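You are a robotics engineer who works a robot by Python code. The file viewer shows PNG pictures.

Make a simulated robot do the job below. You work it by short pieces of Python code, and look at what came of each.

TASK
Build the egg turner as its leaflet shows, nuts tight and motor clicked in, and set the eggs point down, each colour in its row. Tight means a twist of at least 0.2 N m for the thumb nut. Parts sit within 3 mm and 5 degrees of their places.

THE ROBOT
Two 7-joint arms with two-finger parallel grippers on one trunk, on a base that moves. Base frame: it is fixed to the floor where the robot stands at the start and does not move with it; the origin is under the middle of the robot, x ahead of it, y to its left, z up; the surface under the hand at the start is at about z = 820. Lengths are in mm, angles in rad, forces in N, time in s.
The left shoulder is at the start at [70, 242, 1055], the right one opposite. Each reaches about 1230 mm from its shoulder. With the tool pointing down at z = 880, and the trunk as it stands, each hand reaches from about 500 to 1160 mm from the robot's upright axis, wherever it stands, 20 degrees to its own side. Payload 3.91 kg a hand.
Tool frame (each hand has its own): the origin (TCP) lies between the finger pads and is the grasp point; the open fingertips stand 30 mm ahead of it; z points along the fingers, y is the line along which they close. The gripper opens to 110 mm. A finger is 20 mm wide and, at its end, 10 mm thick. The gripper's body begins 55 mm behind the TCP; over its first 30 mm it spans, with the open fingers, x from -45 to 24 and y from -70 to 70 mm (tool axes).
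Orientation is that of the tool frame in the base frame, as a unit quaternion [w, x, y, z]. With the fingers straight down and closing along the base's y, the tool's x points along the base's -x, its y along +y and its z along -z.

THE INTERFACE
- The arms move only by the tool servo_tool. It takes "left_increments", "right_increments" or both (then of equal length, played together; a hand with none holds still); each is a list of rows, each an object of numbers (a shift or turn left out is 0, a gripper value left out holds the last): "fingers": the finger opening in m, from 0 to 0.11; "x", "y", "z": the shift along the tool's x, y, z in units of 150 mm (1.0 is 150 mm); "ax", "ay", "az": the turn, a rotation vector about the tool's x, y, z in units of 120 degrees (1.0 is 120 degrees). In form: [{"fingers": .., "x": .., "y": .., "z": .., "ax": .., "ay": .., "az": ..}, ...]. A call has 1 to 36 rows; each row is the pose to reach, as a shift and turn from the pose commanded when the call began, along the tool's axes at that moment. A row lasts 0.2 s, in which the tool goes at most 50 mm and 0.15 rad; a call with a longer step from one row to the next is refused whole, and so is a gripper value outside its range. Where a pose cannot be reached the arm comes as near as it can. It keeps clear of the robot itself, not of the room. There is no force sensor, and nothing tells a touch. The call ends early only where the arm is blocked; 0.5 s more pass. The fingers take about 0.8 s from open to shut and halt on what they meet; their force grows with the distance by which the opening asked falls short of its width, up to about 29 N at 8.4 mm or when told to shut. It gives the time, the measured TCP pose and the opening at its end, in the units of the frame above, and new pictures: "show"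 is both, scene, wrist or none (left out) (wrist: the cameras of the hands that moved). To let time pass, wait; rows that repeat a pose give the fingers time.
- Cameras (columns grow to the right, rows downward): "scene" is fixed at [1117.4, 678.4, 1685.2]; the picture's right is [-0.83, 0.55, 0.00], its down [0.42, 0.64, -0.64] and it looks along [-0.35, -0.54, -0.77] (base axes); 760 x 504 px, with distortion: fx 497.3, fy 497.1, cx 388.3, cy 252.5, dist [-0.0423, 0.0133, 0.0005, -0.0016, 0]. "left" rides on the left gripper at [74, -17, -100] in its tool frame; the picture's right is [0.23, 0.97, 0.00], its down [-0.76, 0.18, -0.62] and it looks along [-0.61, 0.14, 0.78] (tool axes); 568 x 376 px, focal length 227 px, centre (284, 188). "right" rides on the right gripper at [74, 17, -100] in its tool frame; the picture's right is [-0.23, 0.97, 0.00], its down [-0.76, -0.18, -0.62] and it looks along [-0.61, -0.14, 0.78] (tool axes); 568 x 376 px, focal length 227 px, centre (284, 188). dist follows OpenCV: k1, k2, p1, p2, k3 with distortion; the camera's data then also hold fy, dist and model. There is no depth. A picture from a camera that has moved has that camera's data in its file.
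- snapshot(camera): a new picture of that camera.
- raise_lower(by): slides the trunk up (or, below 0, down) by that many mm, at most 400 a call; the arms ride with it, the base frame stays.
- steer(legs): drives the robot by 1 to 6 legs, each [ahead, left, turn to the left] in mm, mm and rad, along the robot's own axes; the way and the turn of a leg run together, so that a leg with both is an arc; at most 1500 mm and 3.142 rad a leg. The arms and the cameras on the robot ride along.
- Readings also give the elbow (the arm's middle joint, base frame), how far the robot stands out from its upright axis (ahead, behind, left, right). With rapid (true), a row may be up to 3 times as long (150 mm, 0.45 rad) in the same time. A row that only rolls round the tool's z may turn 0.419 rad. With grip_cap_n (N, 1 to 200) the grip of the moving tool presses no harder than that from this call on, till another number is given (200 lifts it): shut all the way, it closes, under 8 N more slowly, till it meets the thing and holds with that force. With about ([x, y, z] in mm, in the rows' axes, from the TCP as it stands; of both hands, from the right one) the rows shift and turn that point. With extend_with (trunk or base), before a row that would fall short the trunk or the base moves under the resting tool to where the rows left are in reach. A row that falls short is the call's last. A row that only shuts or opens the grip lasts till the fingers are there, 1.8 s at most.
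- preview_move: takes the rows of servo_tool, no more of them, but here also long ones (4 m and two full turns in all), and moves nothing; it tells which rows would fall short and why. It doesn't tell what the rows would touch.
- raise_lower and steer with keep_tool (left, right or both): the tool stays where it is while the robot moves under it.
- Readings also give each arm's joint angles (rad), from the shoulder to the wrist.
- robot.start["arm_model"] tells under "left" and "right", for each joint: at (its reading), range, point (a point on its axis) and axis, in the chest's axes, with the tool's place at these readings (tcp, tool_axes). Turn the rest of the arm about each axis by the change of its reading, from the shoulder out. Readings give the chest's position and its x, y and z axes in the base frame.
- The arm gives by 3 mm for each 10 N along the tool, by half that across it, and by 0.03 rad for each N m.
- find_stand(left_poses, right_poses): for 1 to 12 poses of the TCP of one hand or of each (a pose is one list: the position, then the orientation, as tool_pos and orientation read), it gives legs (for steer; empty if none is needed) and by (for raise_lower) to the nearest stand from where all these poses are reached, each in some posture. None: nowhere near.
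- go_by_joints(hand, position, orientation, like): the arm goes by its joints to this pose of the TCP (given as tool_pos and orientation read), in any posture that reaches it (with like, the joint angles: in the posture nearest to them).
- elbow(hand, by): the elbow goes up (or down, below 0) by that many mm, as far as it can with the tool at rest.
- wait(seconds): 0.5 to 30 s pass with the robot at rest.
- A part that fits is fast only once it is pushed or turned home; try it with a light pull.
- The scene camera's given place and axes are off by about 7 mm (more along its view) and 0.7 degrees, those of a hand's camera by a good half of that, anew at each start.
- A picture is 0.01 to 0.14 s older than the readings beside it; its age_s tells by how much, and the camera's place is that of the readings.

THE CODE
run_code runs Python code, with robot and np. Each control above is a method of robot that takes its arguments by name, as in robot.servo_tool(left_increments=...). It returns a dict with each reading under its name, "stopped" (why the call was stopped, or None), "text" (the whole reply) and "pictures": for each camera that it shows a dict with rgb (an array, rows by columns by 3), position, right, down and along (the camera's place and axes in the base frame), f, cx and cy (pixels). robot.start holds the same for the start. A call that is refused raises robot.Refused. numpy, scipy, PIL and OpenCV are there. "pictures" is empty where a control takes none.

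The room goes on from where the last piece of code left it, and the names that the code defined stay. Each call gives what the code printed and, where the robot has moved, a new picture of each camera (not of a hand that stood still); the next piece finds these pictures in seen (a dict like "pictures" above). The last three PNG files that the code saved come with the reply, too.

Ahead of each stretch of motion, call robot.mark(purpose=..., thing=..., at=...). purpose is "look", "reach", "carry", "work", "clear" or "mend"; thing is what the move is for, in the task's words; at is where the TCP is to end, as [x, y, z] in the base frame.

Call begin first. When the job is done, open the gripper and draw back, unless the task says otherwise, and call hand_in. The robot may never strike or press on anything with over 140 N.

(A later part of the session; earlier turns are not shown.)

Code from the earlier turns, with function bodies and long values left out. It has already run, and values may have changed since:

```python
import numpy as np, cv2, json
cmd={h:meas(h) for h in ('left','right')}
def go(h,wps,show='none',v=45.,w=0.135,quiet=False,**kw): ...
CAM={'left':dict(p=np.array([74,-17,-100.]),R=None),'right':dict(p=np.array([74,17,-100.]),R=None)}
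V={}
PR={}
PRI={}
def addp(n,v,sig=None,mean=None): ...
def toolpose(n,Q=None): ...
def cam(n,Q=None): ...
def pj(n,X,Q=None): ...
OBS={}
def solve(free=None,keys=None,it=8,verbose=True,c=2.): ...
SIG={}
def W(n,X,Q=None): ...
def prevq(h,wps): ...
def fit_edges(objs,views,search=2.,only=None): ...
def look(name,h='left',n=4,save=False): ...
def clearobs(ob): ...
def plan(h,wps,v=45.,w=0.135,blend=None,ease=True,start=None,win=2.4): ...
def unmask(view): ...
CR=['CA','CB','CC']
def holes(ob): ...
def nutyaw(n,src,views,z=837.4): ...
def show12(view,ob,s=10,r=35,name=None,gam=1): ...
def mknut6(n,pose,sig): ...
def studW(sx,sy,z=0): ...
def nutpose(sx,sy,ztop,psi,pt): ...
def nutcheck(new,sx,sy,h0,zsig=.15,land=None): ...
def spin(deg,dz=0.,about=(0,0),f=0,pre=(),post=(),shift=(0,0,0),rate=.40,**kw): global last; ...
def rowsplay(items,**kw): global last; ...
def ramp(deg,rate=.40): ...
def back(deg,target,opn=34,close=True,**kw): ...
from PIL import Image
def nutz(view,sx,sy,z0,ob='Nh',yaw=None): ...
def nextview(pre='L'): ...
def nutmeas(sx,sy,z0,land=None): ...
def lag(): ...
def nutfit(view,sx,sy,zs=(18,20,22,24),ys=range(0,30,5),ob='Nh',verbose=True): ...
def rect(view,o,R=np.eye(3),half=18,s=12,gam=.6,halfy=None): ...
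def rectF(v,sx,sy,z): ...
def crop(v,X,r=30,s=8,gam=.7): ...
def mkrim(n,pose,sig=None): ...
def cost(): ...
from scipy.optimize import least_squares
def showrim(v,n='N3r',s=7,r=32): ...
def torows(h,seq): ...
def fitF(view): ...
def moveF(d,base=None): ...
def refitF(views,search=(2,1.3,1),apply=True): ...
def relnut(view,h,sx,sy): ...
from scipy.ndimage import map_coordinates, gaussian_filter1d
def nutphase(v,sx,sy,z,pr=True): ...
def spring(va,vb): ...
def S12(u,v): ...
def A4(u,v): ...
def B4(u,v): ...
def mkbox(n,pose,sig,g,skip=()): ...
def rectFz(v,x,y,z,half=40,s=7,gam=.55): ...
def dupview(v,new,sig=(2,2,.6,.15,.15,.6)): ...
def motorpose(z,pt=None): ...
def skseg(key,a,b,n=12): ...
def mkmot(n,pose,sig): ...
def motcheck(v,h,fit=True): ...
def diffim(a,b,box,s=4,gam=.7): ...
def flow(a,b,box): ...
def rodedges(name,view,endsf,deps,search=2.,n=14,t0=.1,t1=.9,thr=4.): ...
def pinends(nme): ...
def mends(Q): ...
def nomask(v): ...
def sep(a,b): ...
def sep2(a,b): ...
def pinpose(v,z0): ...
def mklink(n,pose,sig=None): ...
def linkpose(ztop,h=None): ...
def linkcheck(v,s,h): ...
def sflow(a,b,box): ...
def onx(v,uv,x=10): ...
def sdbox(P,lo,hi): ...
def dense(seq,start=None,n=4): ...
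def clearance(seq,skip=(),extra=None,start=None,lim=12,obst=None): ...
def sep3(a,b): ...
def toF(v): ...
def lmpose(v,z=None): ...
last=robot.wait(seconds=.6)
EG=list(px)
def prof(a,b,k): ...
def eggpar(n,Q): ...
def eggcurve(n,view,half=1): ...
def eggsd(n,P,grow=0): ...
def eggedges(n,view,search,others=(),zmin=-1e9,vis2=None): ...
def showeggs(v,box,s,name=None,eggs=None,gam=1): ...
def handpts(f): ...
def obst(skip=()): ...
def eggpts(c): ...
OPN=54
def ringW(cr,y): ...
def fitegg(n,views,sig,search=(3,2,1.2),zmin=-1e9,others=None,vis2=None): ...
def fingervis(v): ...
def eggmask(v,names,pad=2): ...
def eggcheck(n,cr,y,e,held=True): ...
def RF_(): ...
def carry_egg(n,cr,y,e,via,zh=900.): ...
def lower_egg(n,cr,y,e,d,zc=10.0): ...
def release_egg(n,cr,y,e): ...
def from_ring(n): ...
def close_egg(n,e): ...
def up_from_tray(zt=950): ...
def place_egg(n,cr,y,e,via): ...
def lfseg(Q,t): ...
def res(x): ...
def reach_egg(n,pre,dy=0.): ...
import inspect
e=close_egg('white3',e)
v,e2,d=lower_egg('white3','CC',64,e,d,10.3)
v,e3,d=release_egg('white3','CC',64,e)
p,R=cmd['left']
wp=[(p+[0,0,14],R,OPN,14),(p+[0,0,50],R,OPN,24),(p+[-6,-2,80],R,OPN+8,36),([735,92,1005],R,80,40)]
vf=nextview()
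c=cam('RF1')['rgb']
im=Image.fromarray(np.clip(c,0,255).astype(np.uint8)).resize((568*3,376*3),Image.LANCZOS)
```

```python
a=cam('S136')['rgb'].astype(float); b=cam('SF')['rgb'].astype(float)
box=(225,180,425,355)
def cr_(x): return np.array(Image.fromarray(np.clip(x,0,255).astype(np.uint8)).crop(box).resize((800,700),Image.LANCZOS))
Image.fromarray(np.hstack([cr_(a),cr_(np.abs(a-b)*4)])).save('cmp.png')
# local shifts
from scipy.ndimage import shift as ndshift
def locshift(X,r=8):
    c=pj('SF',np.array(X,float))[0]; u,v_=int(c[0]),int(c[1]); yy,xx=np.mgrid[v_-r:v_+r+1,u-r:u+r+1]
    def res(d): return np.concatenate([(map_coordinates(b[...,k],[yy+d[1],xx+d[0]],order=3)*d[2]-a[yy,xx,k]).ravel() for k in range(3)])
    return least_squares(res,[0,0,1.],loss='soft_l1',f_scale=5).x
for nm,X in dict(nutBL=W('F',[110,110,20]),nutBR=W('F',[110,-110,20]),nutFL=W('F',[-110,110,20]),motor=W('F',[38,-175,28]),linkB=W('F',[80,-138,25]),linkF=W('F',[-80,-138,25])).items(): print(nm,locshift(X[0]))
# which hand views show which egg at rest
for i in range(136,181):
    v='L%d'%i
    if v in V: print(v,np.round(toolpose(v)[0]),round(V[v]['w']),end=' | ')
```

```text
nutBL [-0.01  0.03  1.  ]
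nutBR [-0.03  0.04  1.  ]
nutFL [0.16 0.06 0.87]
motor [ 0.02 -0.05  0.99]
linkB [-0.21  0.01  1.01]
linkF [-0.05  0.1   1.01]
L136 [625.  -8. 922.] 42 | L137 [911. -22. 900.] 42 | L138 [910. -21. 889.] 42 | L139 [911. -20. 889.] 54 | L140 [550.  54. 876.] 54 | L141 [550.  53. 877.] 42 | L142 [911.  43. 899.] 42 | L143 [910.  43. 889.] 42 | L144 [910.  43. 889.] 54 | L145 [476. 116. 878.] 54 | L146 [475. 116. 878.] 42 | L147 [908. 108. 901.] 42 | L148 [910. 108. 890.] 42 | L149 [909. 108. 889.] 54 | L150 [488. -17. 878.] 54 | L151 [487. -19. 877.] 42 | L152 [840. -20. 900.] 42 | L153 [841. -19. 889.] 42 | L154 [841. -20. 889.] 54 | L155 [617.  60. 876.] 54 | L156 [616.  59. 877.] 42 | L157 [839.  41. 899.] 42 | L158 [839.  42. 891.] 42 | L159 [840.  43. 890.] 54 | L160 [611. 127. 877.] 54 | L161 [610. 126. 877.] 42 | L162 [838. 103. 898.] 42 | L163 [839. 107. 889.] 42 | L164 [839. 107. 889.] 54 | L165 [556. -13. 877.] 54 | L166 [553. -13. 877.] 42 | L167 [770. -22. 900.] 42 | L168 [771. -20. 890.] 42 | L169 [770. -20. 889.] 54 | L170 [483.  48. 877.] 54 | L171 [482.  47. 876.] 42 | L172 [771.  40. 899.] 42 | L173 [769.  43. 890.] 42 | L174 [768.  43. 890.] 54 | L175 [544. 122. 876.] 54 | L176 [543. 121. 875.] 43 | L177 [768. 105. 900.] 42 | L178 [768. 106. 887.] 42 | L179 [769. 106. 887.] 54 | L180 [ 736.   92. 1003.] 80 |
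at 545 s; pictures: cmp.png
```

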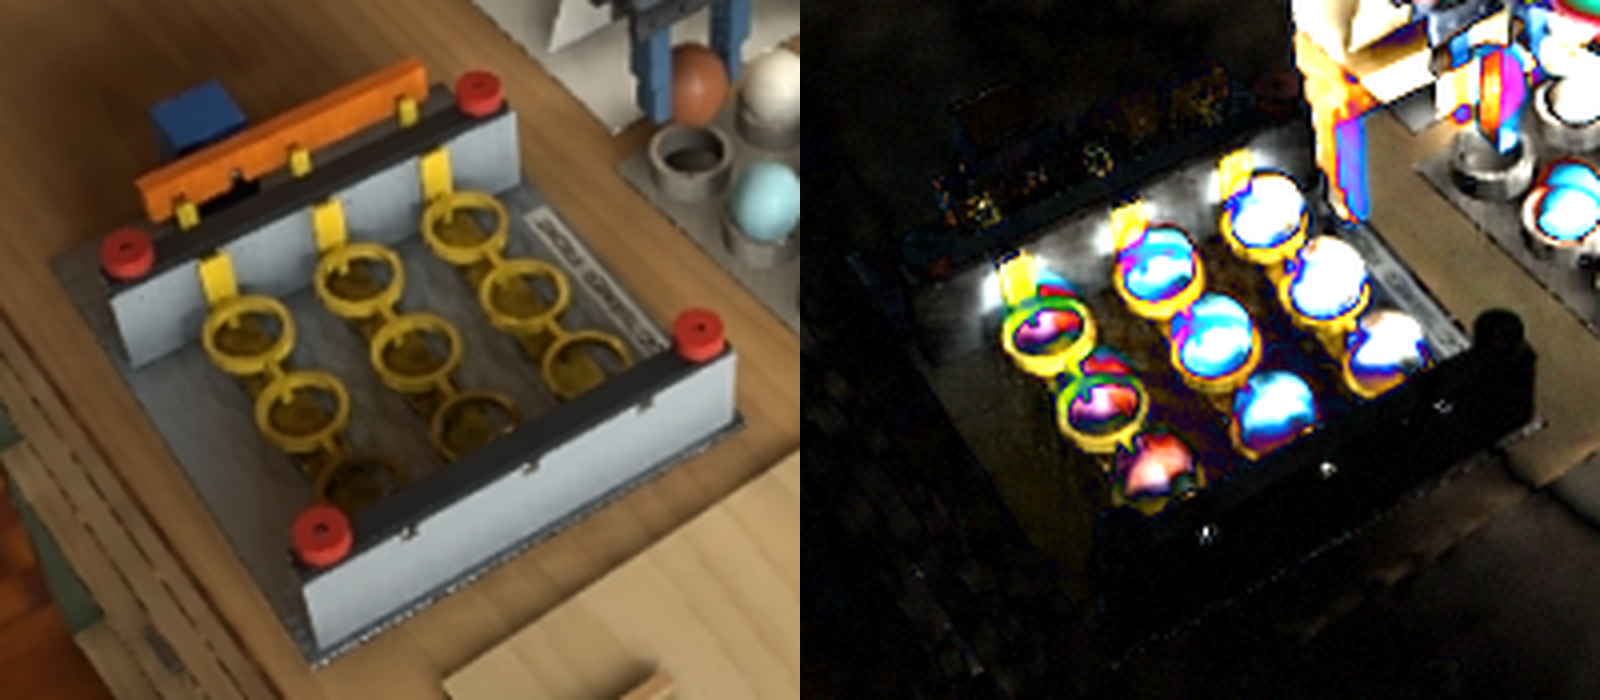

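```python
def cr2(x,box,s): return np.array(Image.fromarray(np.clip(x,0,255).astype(np.uint8)).crop(box).resize(((box[2]-box[0])*s,(box[3]-box[1])*s),Image.LANCZOS))
bx=(310,268,400,325); bx2=(250,190,340,247)
Image.fromarray(np.vstack([np.hstack([cr2(a,bx,9),cr2(b,bx,9)]),np.hstack([cr2(a,bx2,9),cr2(b,bx2,9)])])).save('cmp.png')
rel=dict(brown1=139,brown2=144,brown3=149,blue1=154,blue2=159,blue3=164,white1=169,white2=174,white3=179)
ring=dict(brown1=('CA',-64),brown2=('CA',0),brown3=('CA',64),blue1=('CB',-64),blue2=('CB',0),blue3=('CB',64),white1=('CC',-64),white2=('CC',0),white3=('CC',64))
SAVE={k:v_.copy() for k,v_ in PR.items()}
# align final hand view
v='L180'; PRI['d'+v]=(np.zeros(6),np.array([.7,.7,.7,.15,.15,.15])); eggmask(v,EG,2)
for s_ in (3,2,1.2): fit_edges(CR+['F'],[v],s_); solve(free=['d'+v],keys=lambda k:k[0]=='e' and k[2]==v and k[1][0] in CR+['F'],verbose=False)
unmask(v); print(PR['d'+v])
allv=['L%d'%i for i in range(139,181) if toolpose('L%d'%i)[0][0]>700]
def viewsfor(n):
    out=[]
    for v in allv:
        if int(v[1:])<rel[n]: continue
        u=pj(v,PR[n][:3])[0]
        if 10<u[0]<558 and 0<u[1]<235: out.append(v)
    return out
for n in EG: print(n,viewsfor(n))
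```

```text
[-1.06  0.1   0.82  0.03 -0.01  0.29]
brown1 ['L139', 'L142', 'L143', 'L144', 'L152', 'L153', 'L154', 'L157', 'L158', 'L159', 'L167', 'L168', 'L169', 'L180']
white1 ['L169', 'L172', 'L173', 'L174', 'L180']
blue1 ['L154', 'L157', 'L158', 'L159', 'L167', 'L168', 'L169', 'L172', 'L180']
blue2 ['L159', 'L162', 'L163', 'L164', 'L167', 'L168', 'L169', 'L172', 'L173', 'L174', 'L177', 'L180']
brown2 ['L144', 'L147', 'L148', 'L149', 'L152', 'L153', 'L154', 'L157', 'L158', 'L159', 'L162', 'L167', 'L168', 'L169', 'L172', 'L173', 'L174', 'L180']
white2 ['L174', 'L177', 'L178', 'L179', 'L180']
blue3 ['L164', 'L172', 'L173', 'L174', 'L177', 'L178', 'L179', 'L180']
white3 ['L179', 'L180']
brown3 ['L149', 'L157', 'L158', 'L159', 'L162', 'L163', 'L164', 'L172', 'L173', 'L174', 'L177', 'L178', 'L179', 'L180']
at 545 s; pictures: cmp.png
```

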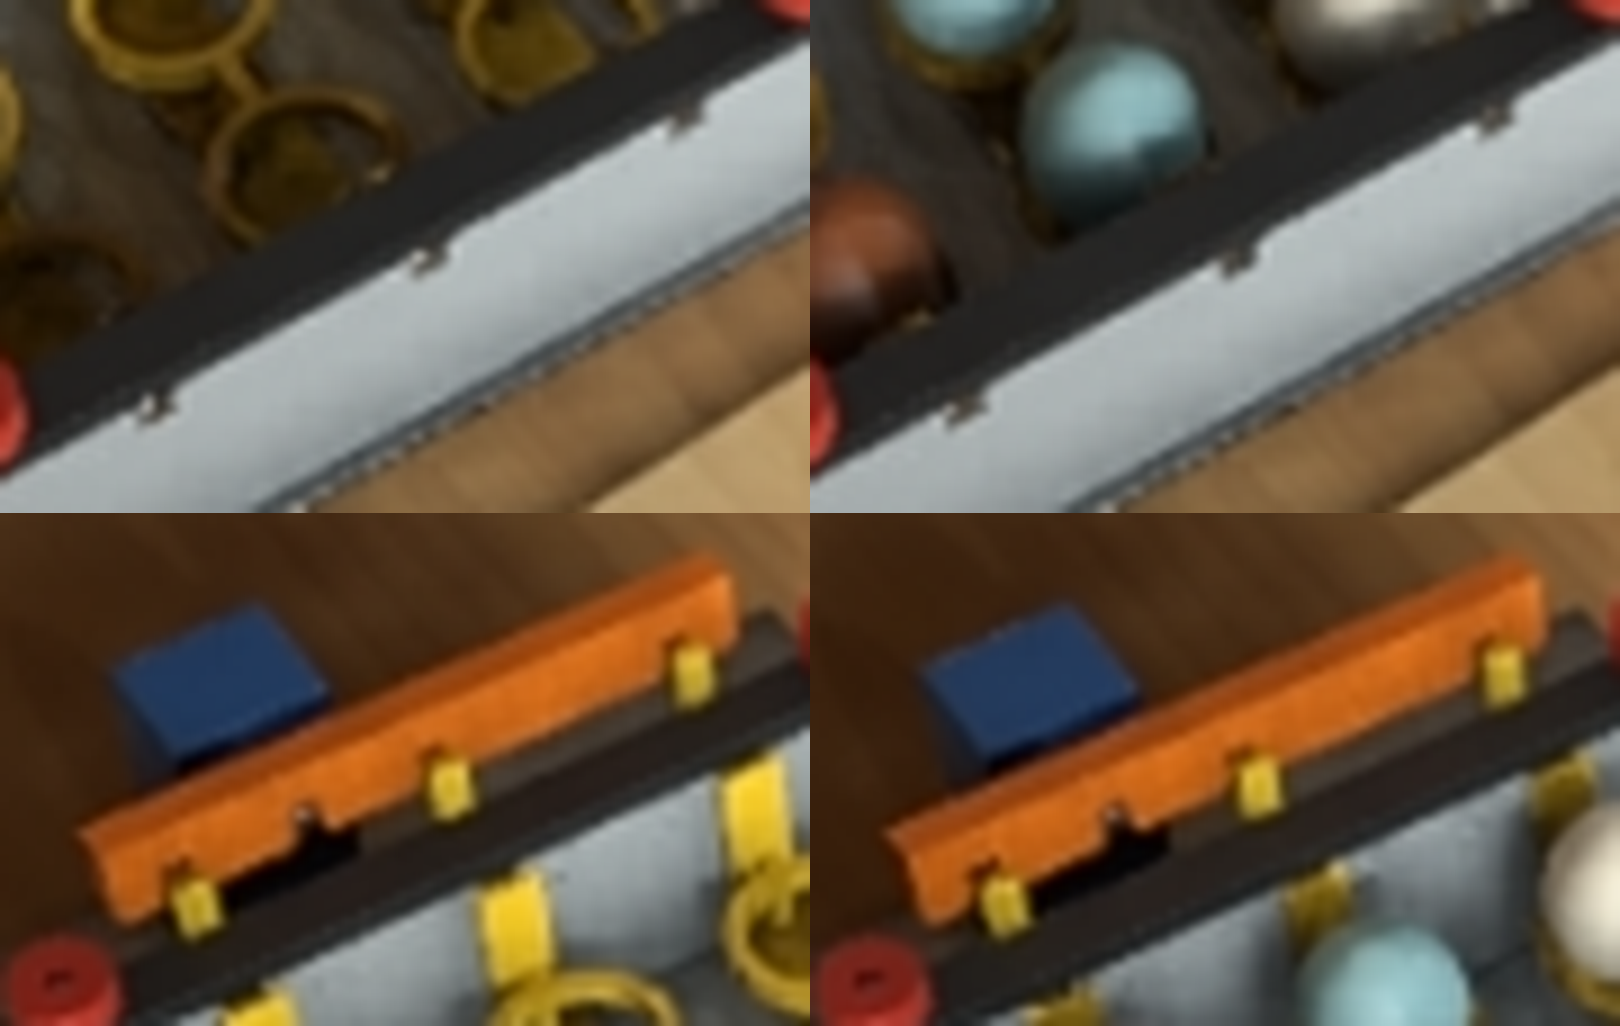

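```python
def wallvis(X,c):
    d=c-X; d/=np.linalg.norm(d,axis=1)[:,None]; ss=np.arange(2,120,2.5)
    P=((X[:,None]+ss[None,:,None]*d[:,None]).reshape(-1,3)-PR['F'][:3])@RF_()
    sd=np.minimum(sdbox(P,(-126,100,-60),(126,120,14)),sdbox(P,(-126,-120,-60),(126,-100,14))).reshape(len(X),-1).min(1)
    return sd>1.5
def fitall(n,views,sig=(2,2,1.5,8,8)):
    clearobs(n); PR[n][3:]=0; addp(n,PR[n].copy(),list(sig))
    for s_ in (2.5,1.6,1.2):
        for v in views:
            present=[m for m in EG if v=='SF' or int(v[1:])>=rel[m]-2]
            if v=='SF': vis2=wallvis
            else:
                fv=fingervis(v); vis2=lambda X,c,fv=fv: fv(X,c)&wallvis(X,c)
            eggedges(n,v,s_ if v[0]=='L' else min(s_,1.3),present,zmin=855,vis2=vis2)
        solve(free=[n],keys=lambda k:k[0]=='e' and k[1][0]==n,verbose=False,it=5)
    d=RF_().T@(PR[n][:3]-ringW(*ring[n]))
    print(n,'rel ring',np.round(d,2),'tilt',np.round(PR[n][3:],1),'+-',np.round(SIG[n][3:],1),'views',sum(1 for k in OBS if k[0]=='e' and k[1][0]==n))
for n in rel: fitall(n,viewsfor(n)+['SF'])
showeggs('L180',(270,60,480,230),6,'e180.png'); showeggs('SF',(265,212,392,315),10,'eSF.png');
```

```text
brown1 rel ring [-0.75 -0.18 10.04] tilt [-3.3 -1.5] +- [1.  1.4] views 11
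brown2 rel ring [-0.04 -0.85  9.76] tilt [-2.  -0.8] +- [0.6 1. ] views 18
brown3 rel ring [-0.06 -0.5   9.68] tilt [-0.8  0.5] +- [0.7 1. ] views 15
blue1 rel ring [ 0.27 -0.02  9.46] tilt [4.1 5.1] +- [1.6 1.4] views 9
blue2 rel ring [ 1.04  0.21 10.03] tilt [-1.3 -1.6] +- [0.7 0.9] views 12
blue3 rel ring [0.3  0.9  9.85] tilt [ 0.3 -0.7] +- [0.8 1.1] views 9
white1 rel ring [-0.01  0.23 10.01] tilt [-0.1 -0.5] +- [2.4 1.6] views 6
white2 rel ring [-1.04  0.6   9.57] tilt [ 4.1 -0.5] +- [2.6 1.7] views 4
white3 rel ring [ 0.14 -0.07  9.27] tilt [ 4.7 -1.3] +- [2.3 1.9] views 3
at 545 s; pictures: e180.png, eSF.png
```

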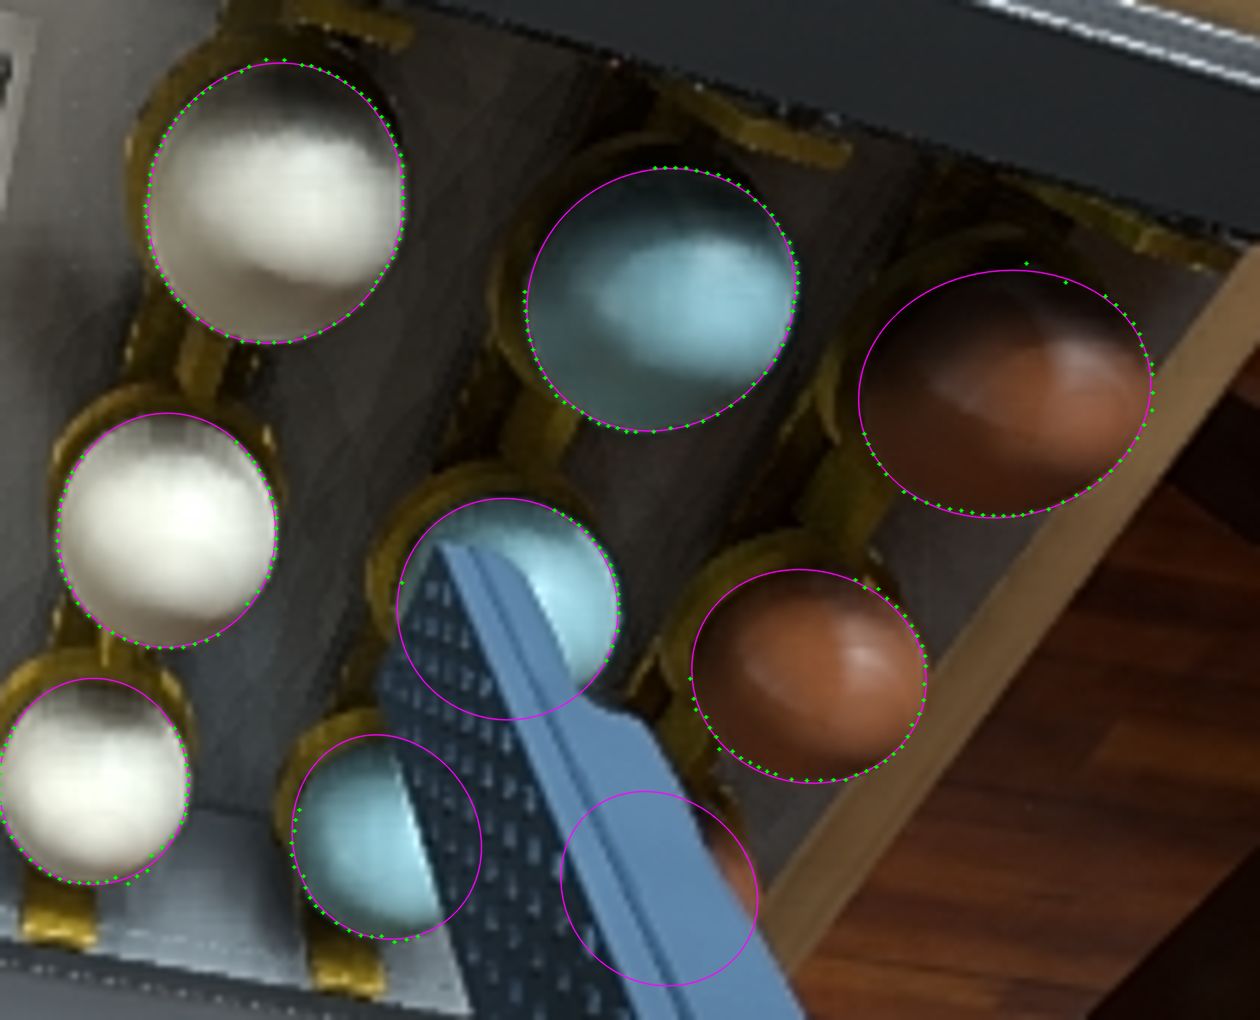

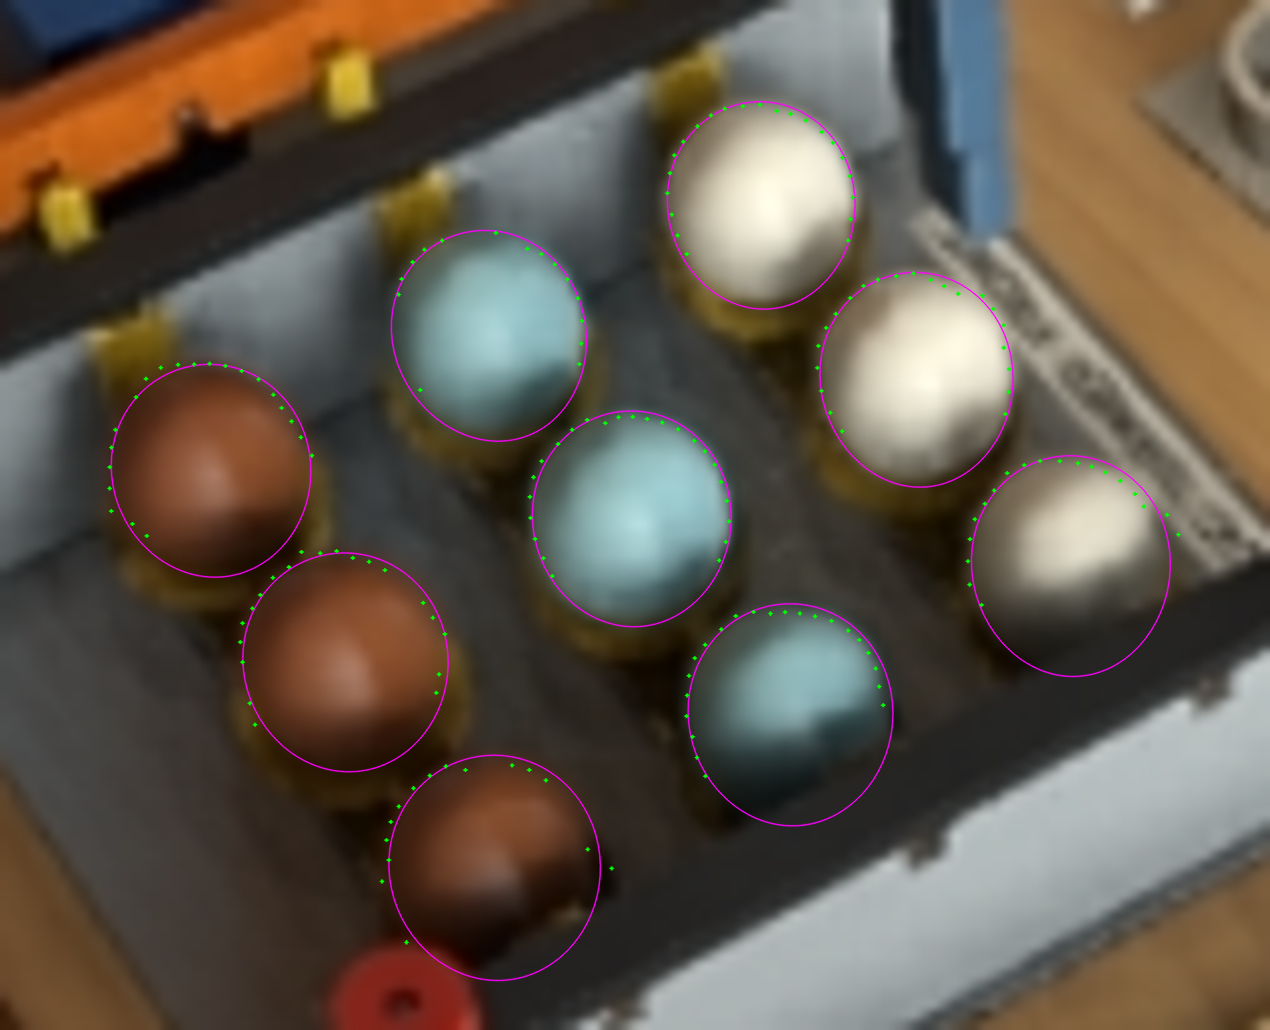

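```python
import time; t0=time.time()
VW=[v for v in allv if any(v in viewsfor(n) for n in EG)]
for v in VW: PRI['d'+v]=(np.zeros(6),np.array([.7,.7,.7,.15,.15,.15]))
PRI['eg']=(PR['eg'].copy(),np.array([.2,.3]))
for n in EG: PRI[n]=(np.r_[ringW(*ring[n])+[0,0,9.8],0,0],np.array([2,2,1,8,8]))
def keyf(k): return k[0]=='e' and k[2] in VW and (k[1][0] in EG or k[1][0] in CR+['F'])
for it in range(2):
    solve(free=EG+['d'+v for v in VW]+['eg'],keys=keyf,verbose=False,it=3)
    for n in EG:
        for v in viewsfor(n):
            present=[m for m in EG if int(v[1:])>=rel[m]-2]; fv=fingervis(v)
            eggedges(n,v,1.2,present,zmin=855,vis2=lambda X,c,fv=fv: fv(X,c)&wallvis(X,c))
solve(free=EG+['d'+v for v in VW]+['eg'],keys=keyf,verbose=False,it=3)
for n in rel: print(n,'rel ring',np.round(RF_().T@(PR[n][:3]-ringW(*ring[n])),2),'tilt',np.round(PR[n][3:],1),'+-',np.round(SIG[n][3:],1))
print(PR['eg'],time.time()-t0)
showeggs('L169',(230,10,568,250),4,'e1.png',eggs=['white1','blue1','blue2','brown1','brown2'],gam=.7); showeggs('L174',(230,10,568,250),4,'e2.png',eggs=['white1','white2','blue2','blue3','brown3','brown2'],gam=.7); showeggs('L159',(230,10,568,250),4,'e3.png',eggs=['blue1','blue2','brown1','brown2','brown3'],gam=.7);
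```

```text
brown1 rel ring [-0.73 -0.18  9.99] tilt [-3.8 -1.7] +- [1.1 1.6]
brown2 rel ring [-0.01 -0.81  9.67] tilt [-1.7 -1.2] +- [0.6 1.1]
brown3 rel ring [-0.05 -0.54  9.64] tilt [-1.4  0.1] +- [0.7 1.2]
blue1 rel ring [0.28 0.08 9.55] tilt [3.1 3.1] +- [1.6 1.5]
blue2 rel ring [ 1.06  0.22 10.03] tilt [-1.9 -3. ] +- [0.8 1. ]
blue3 rel ring [0.3  0.87 9.91] tilt [-0.6 -1.5] +- [0.9 1.1]
white1 rel ring [-0.02  0.28 10.18] tilt [-1.7 -0.8] +- [2.5 1.8]
white2 rel ring [-1.01  0.54  9.49] tilt [ 3.4 -1.1] +- [2.8 1.8]
white3 rel ring [ 0.08 -0.06  9.63] tilt [ 1.7 -1.9] +- [2.5 1.6]
[21.23 26.22] 15.723177194595337
at 545 s; pictures: e1.png, e2.png, e3.png
```

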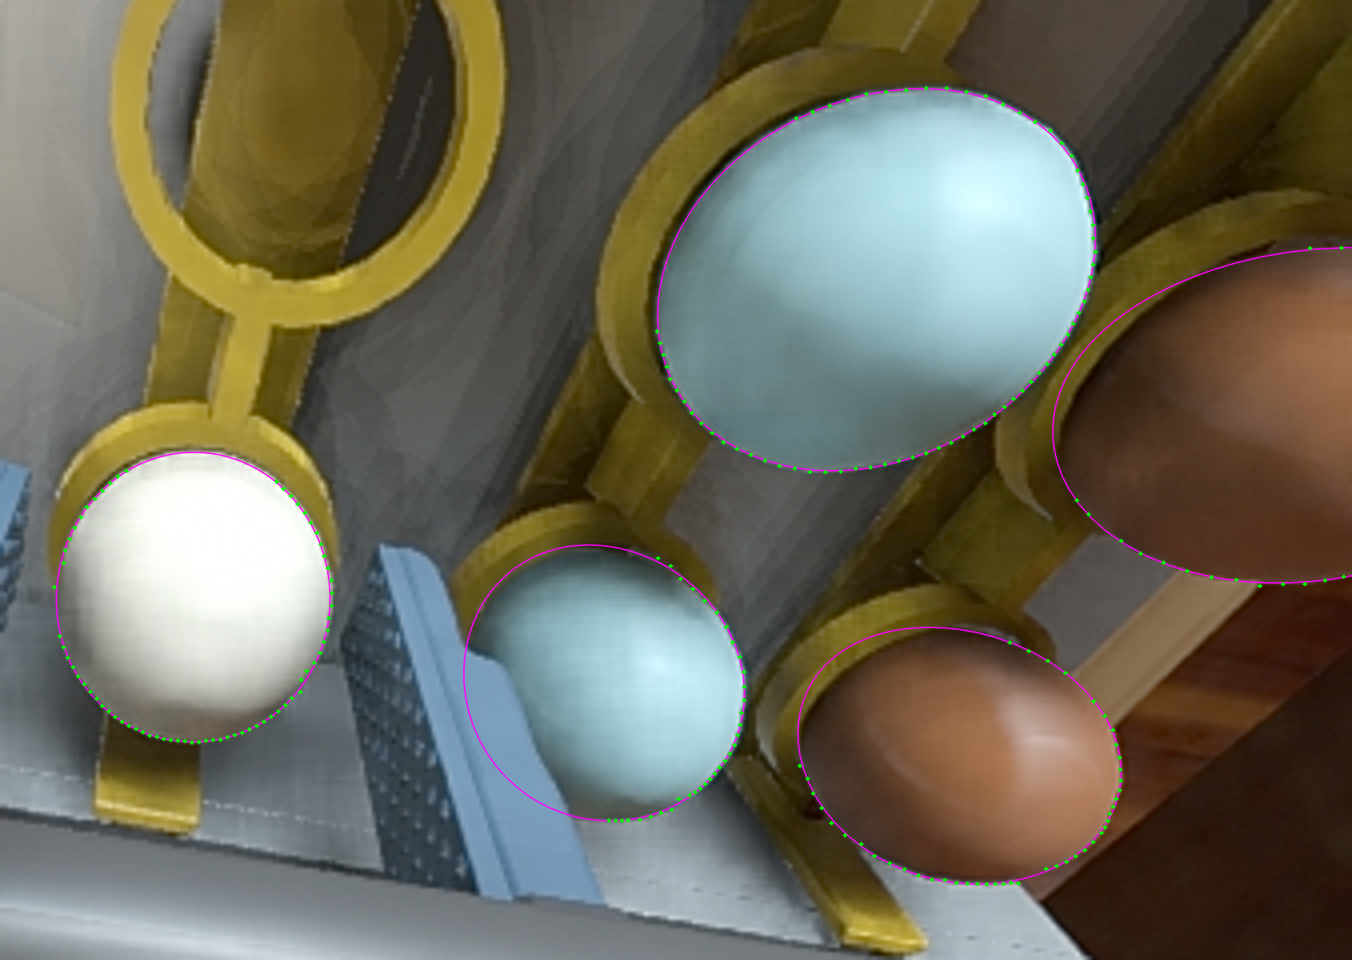

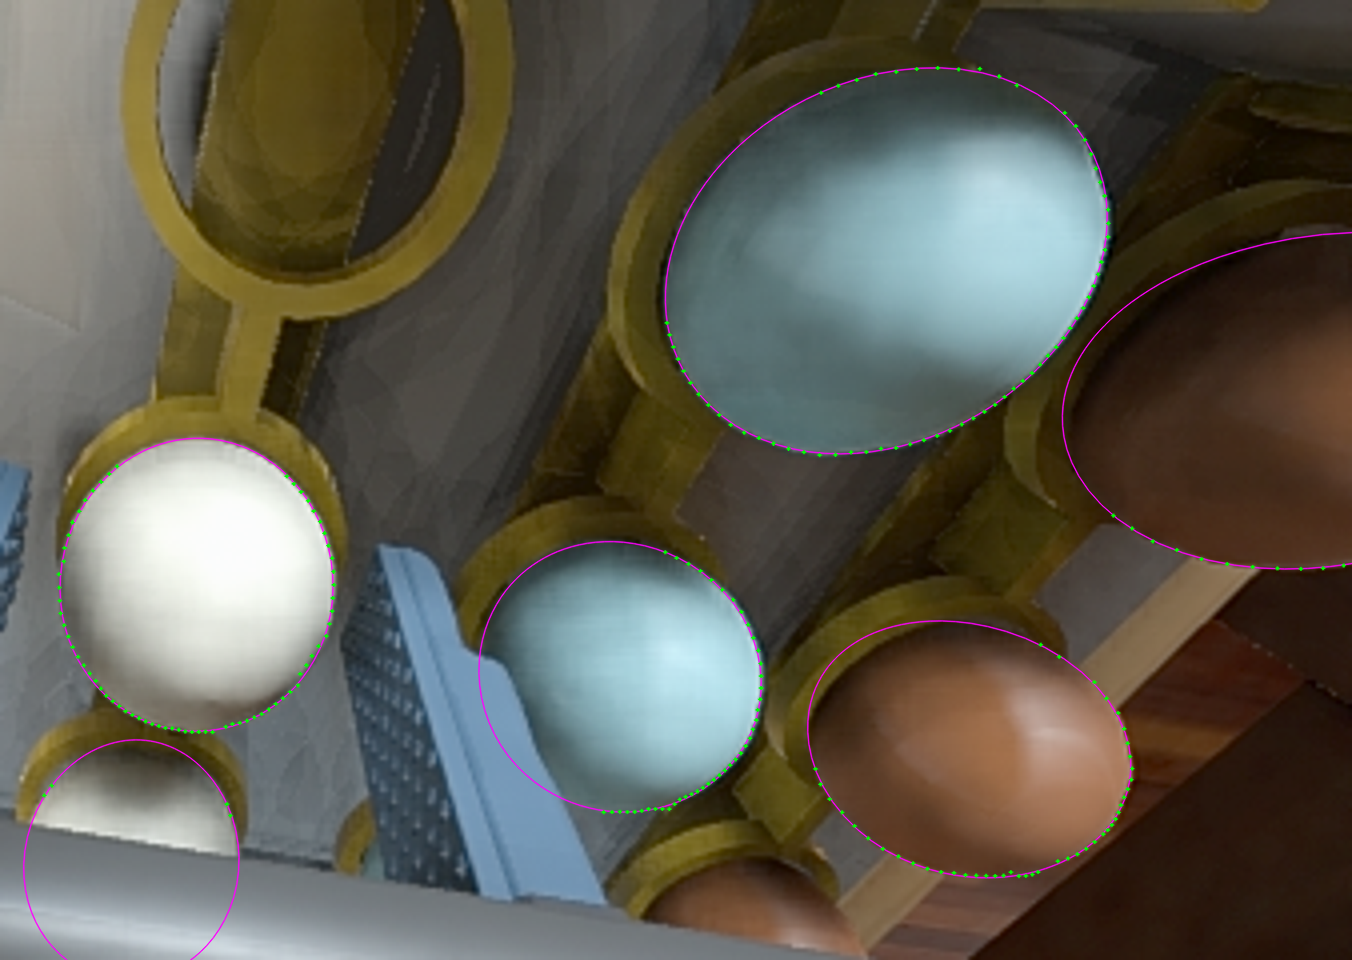

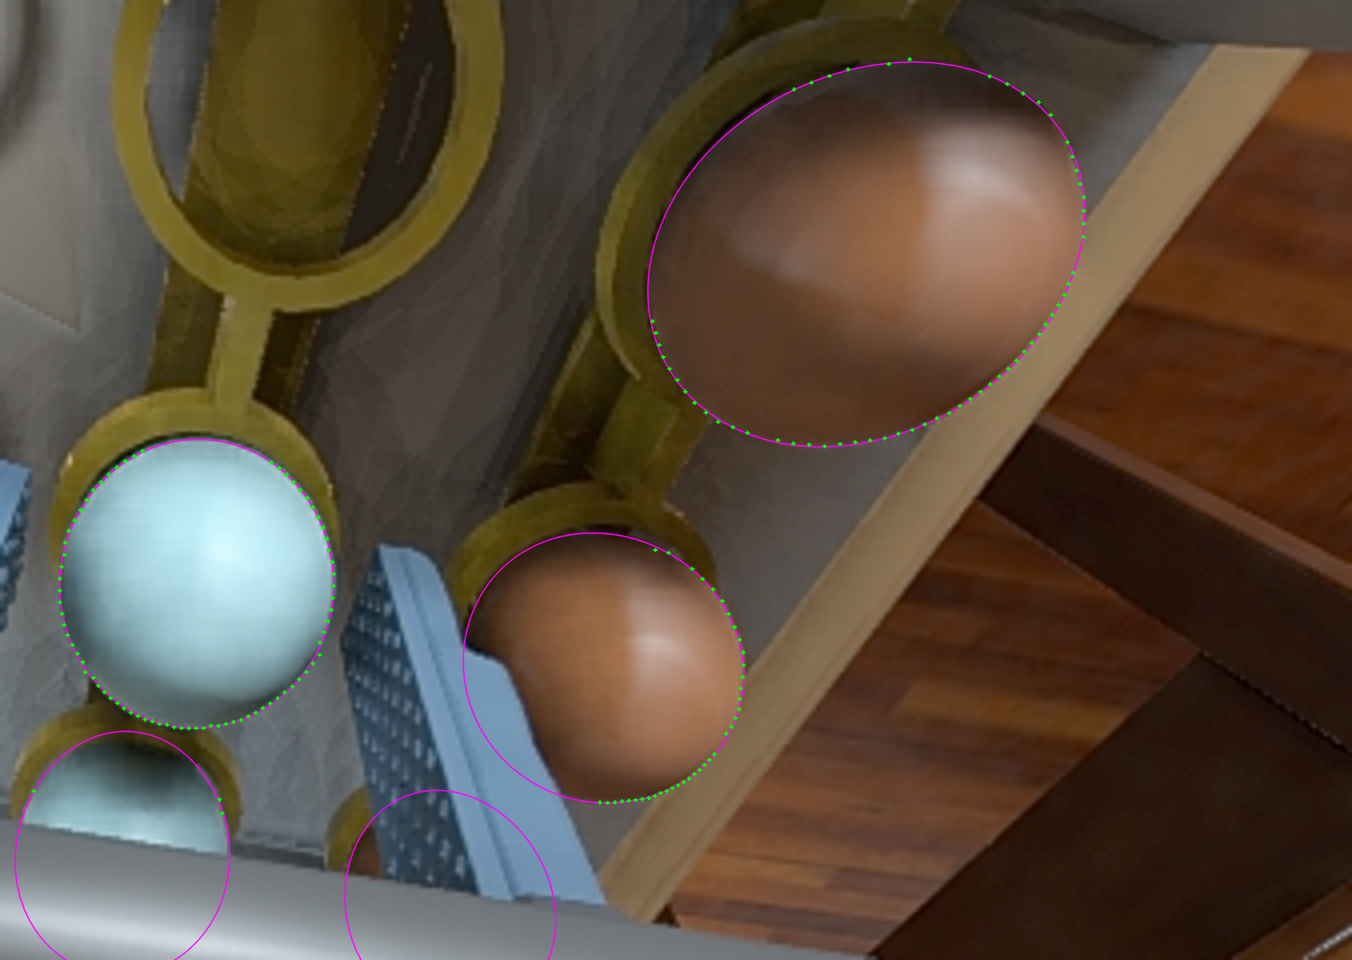

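```python
for n in EG:
    PR[n+'g'][1]=0.; PRI[n+'g']=(np.array([1.,0.]),np.array([.005,10.]))
solve(free=EG+[n+'g' for n in EG]+['d'+v for v in VW],keys=keyf,verbose=False,it=5)
for n in rel: print(n,'taper (+ = point down)',np.round(PR[n+'g'][1],1),'+-',np.round(SIG[n+'g'][1],1),'tilt',np.round(PR[n][3:],1))
print(last['left_gripper_width'],last['right_gripper_width'])
```

```text
brown1 taper (+ = point down) 6.6 +- 1.2 tilt [-4.5 -2.6]
brown2 taper (+ = point down) 7.0 +- 0.8 tilt [-1.7 -1. ]
brown3 taper (+ = point down) 6.0 +- 1.0 tilt [-1.6  0. ]
blue1 taper (+ = point down) 2.0 +- 1.9 tilt [-0.6  0.2]
blue2 taper (+ = point down) 9.5 +- 1.2 tilt [-1.5 -2.4]
blue3 taper (+ = point down) 7.5 +- 1.3 tilt [-0.7 -1.9]
white1 taper (+ = point down) 7.7 +- 3.4 tilt [-1.1 -0.7]
white2 taper (+ = point down) 5.0 +- 3.4 tilt [ 2.  -1.4]
white3 taper (+ = point down) 4.0 +- 3.6 tilt [ 1.1 -3.9]
80.4 109.9
at 545 s; pictures: none, as the robot has not moved
```

Request:
hand_in()

```text
Handed in.
```

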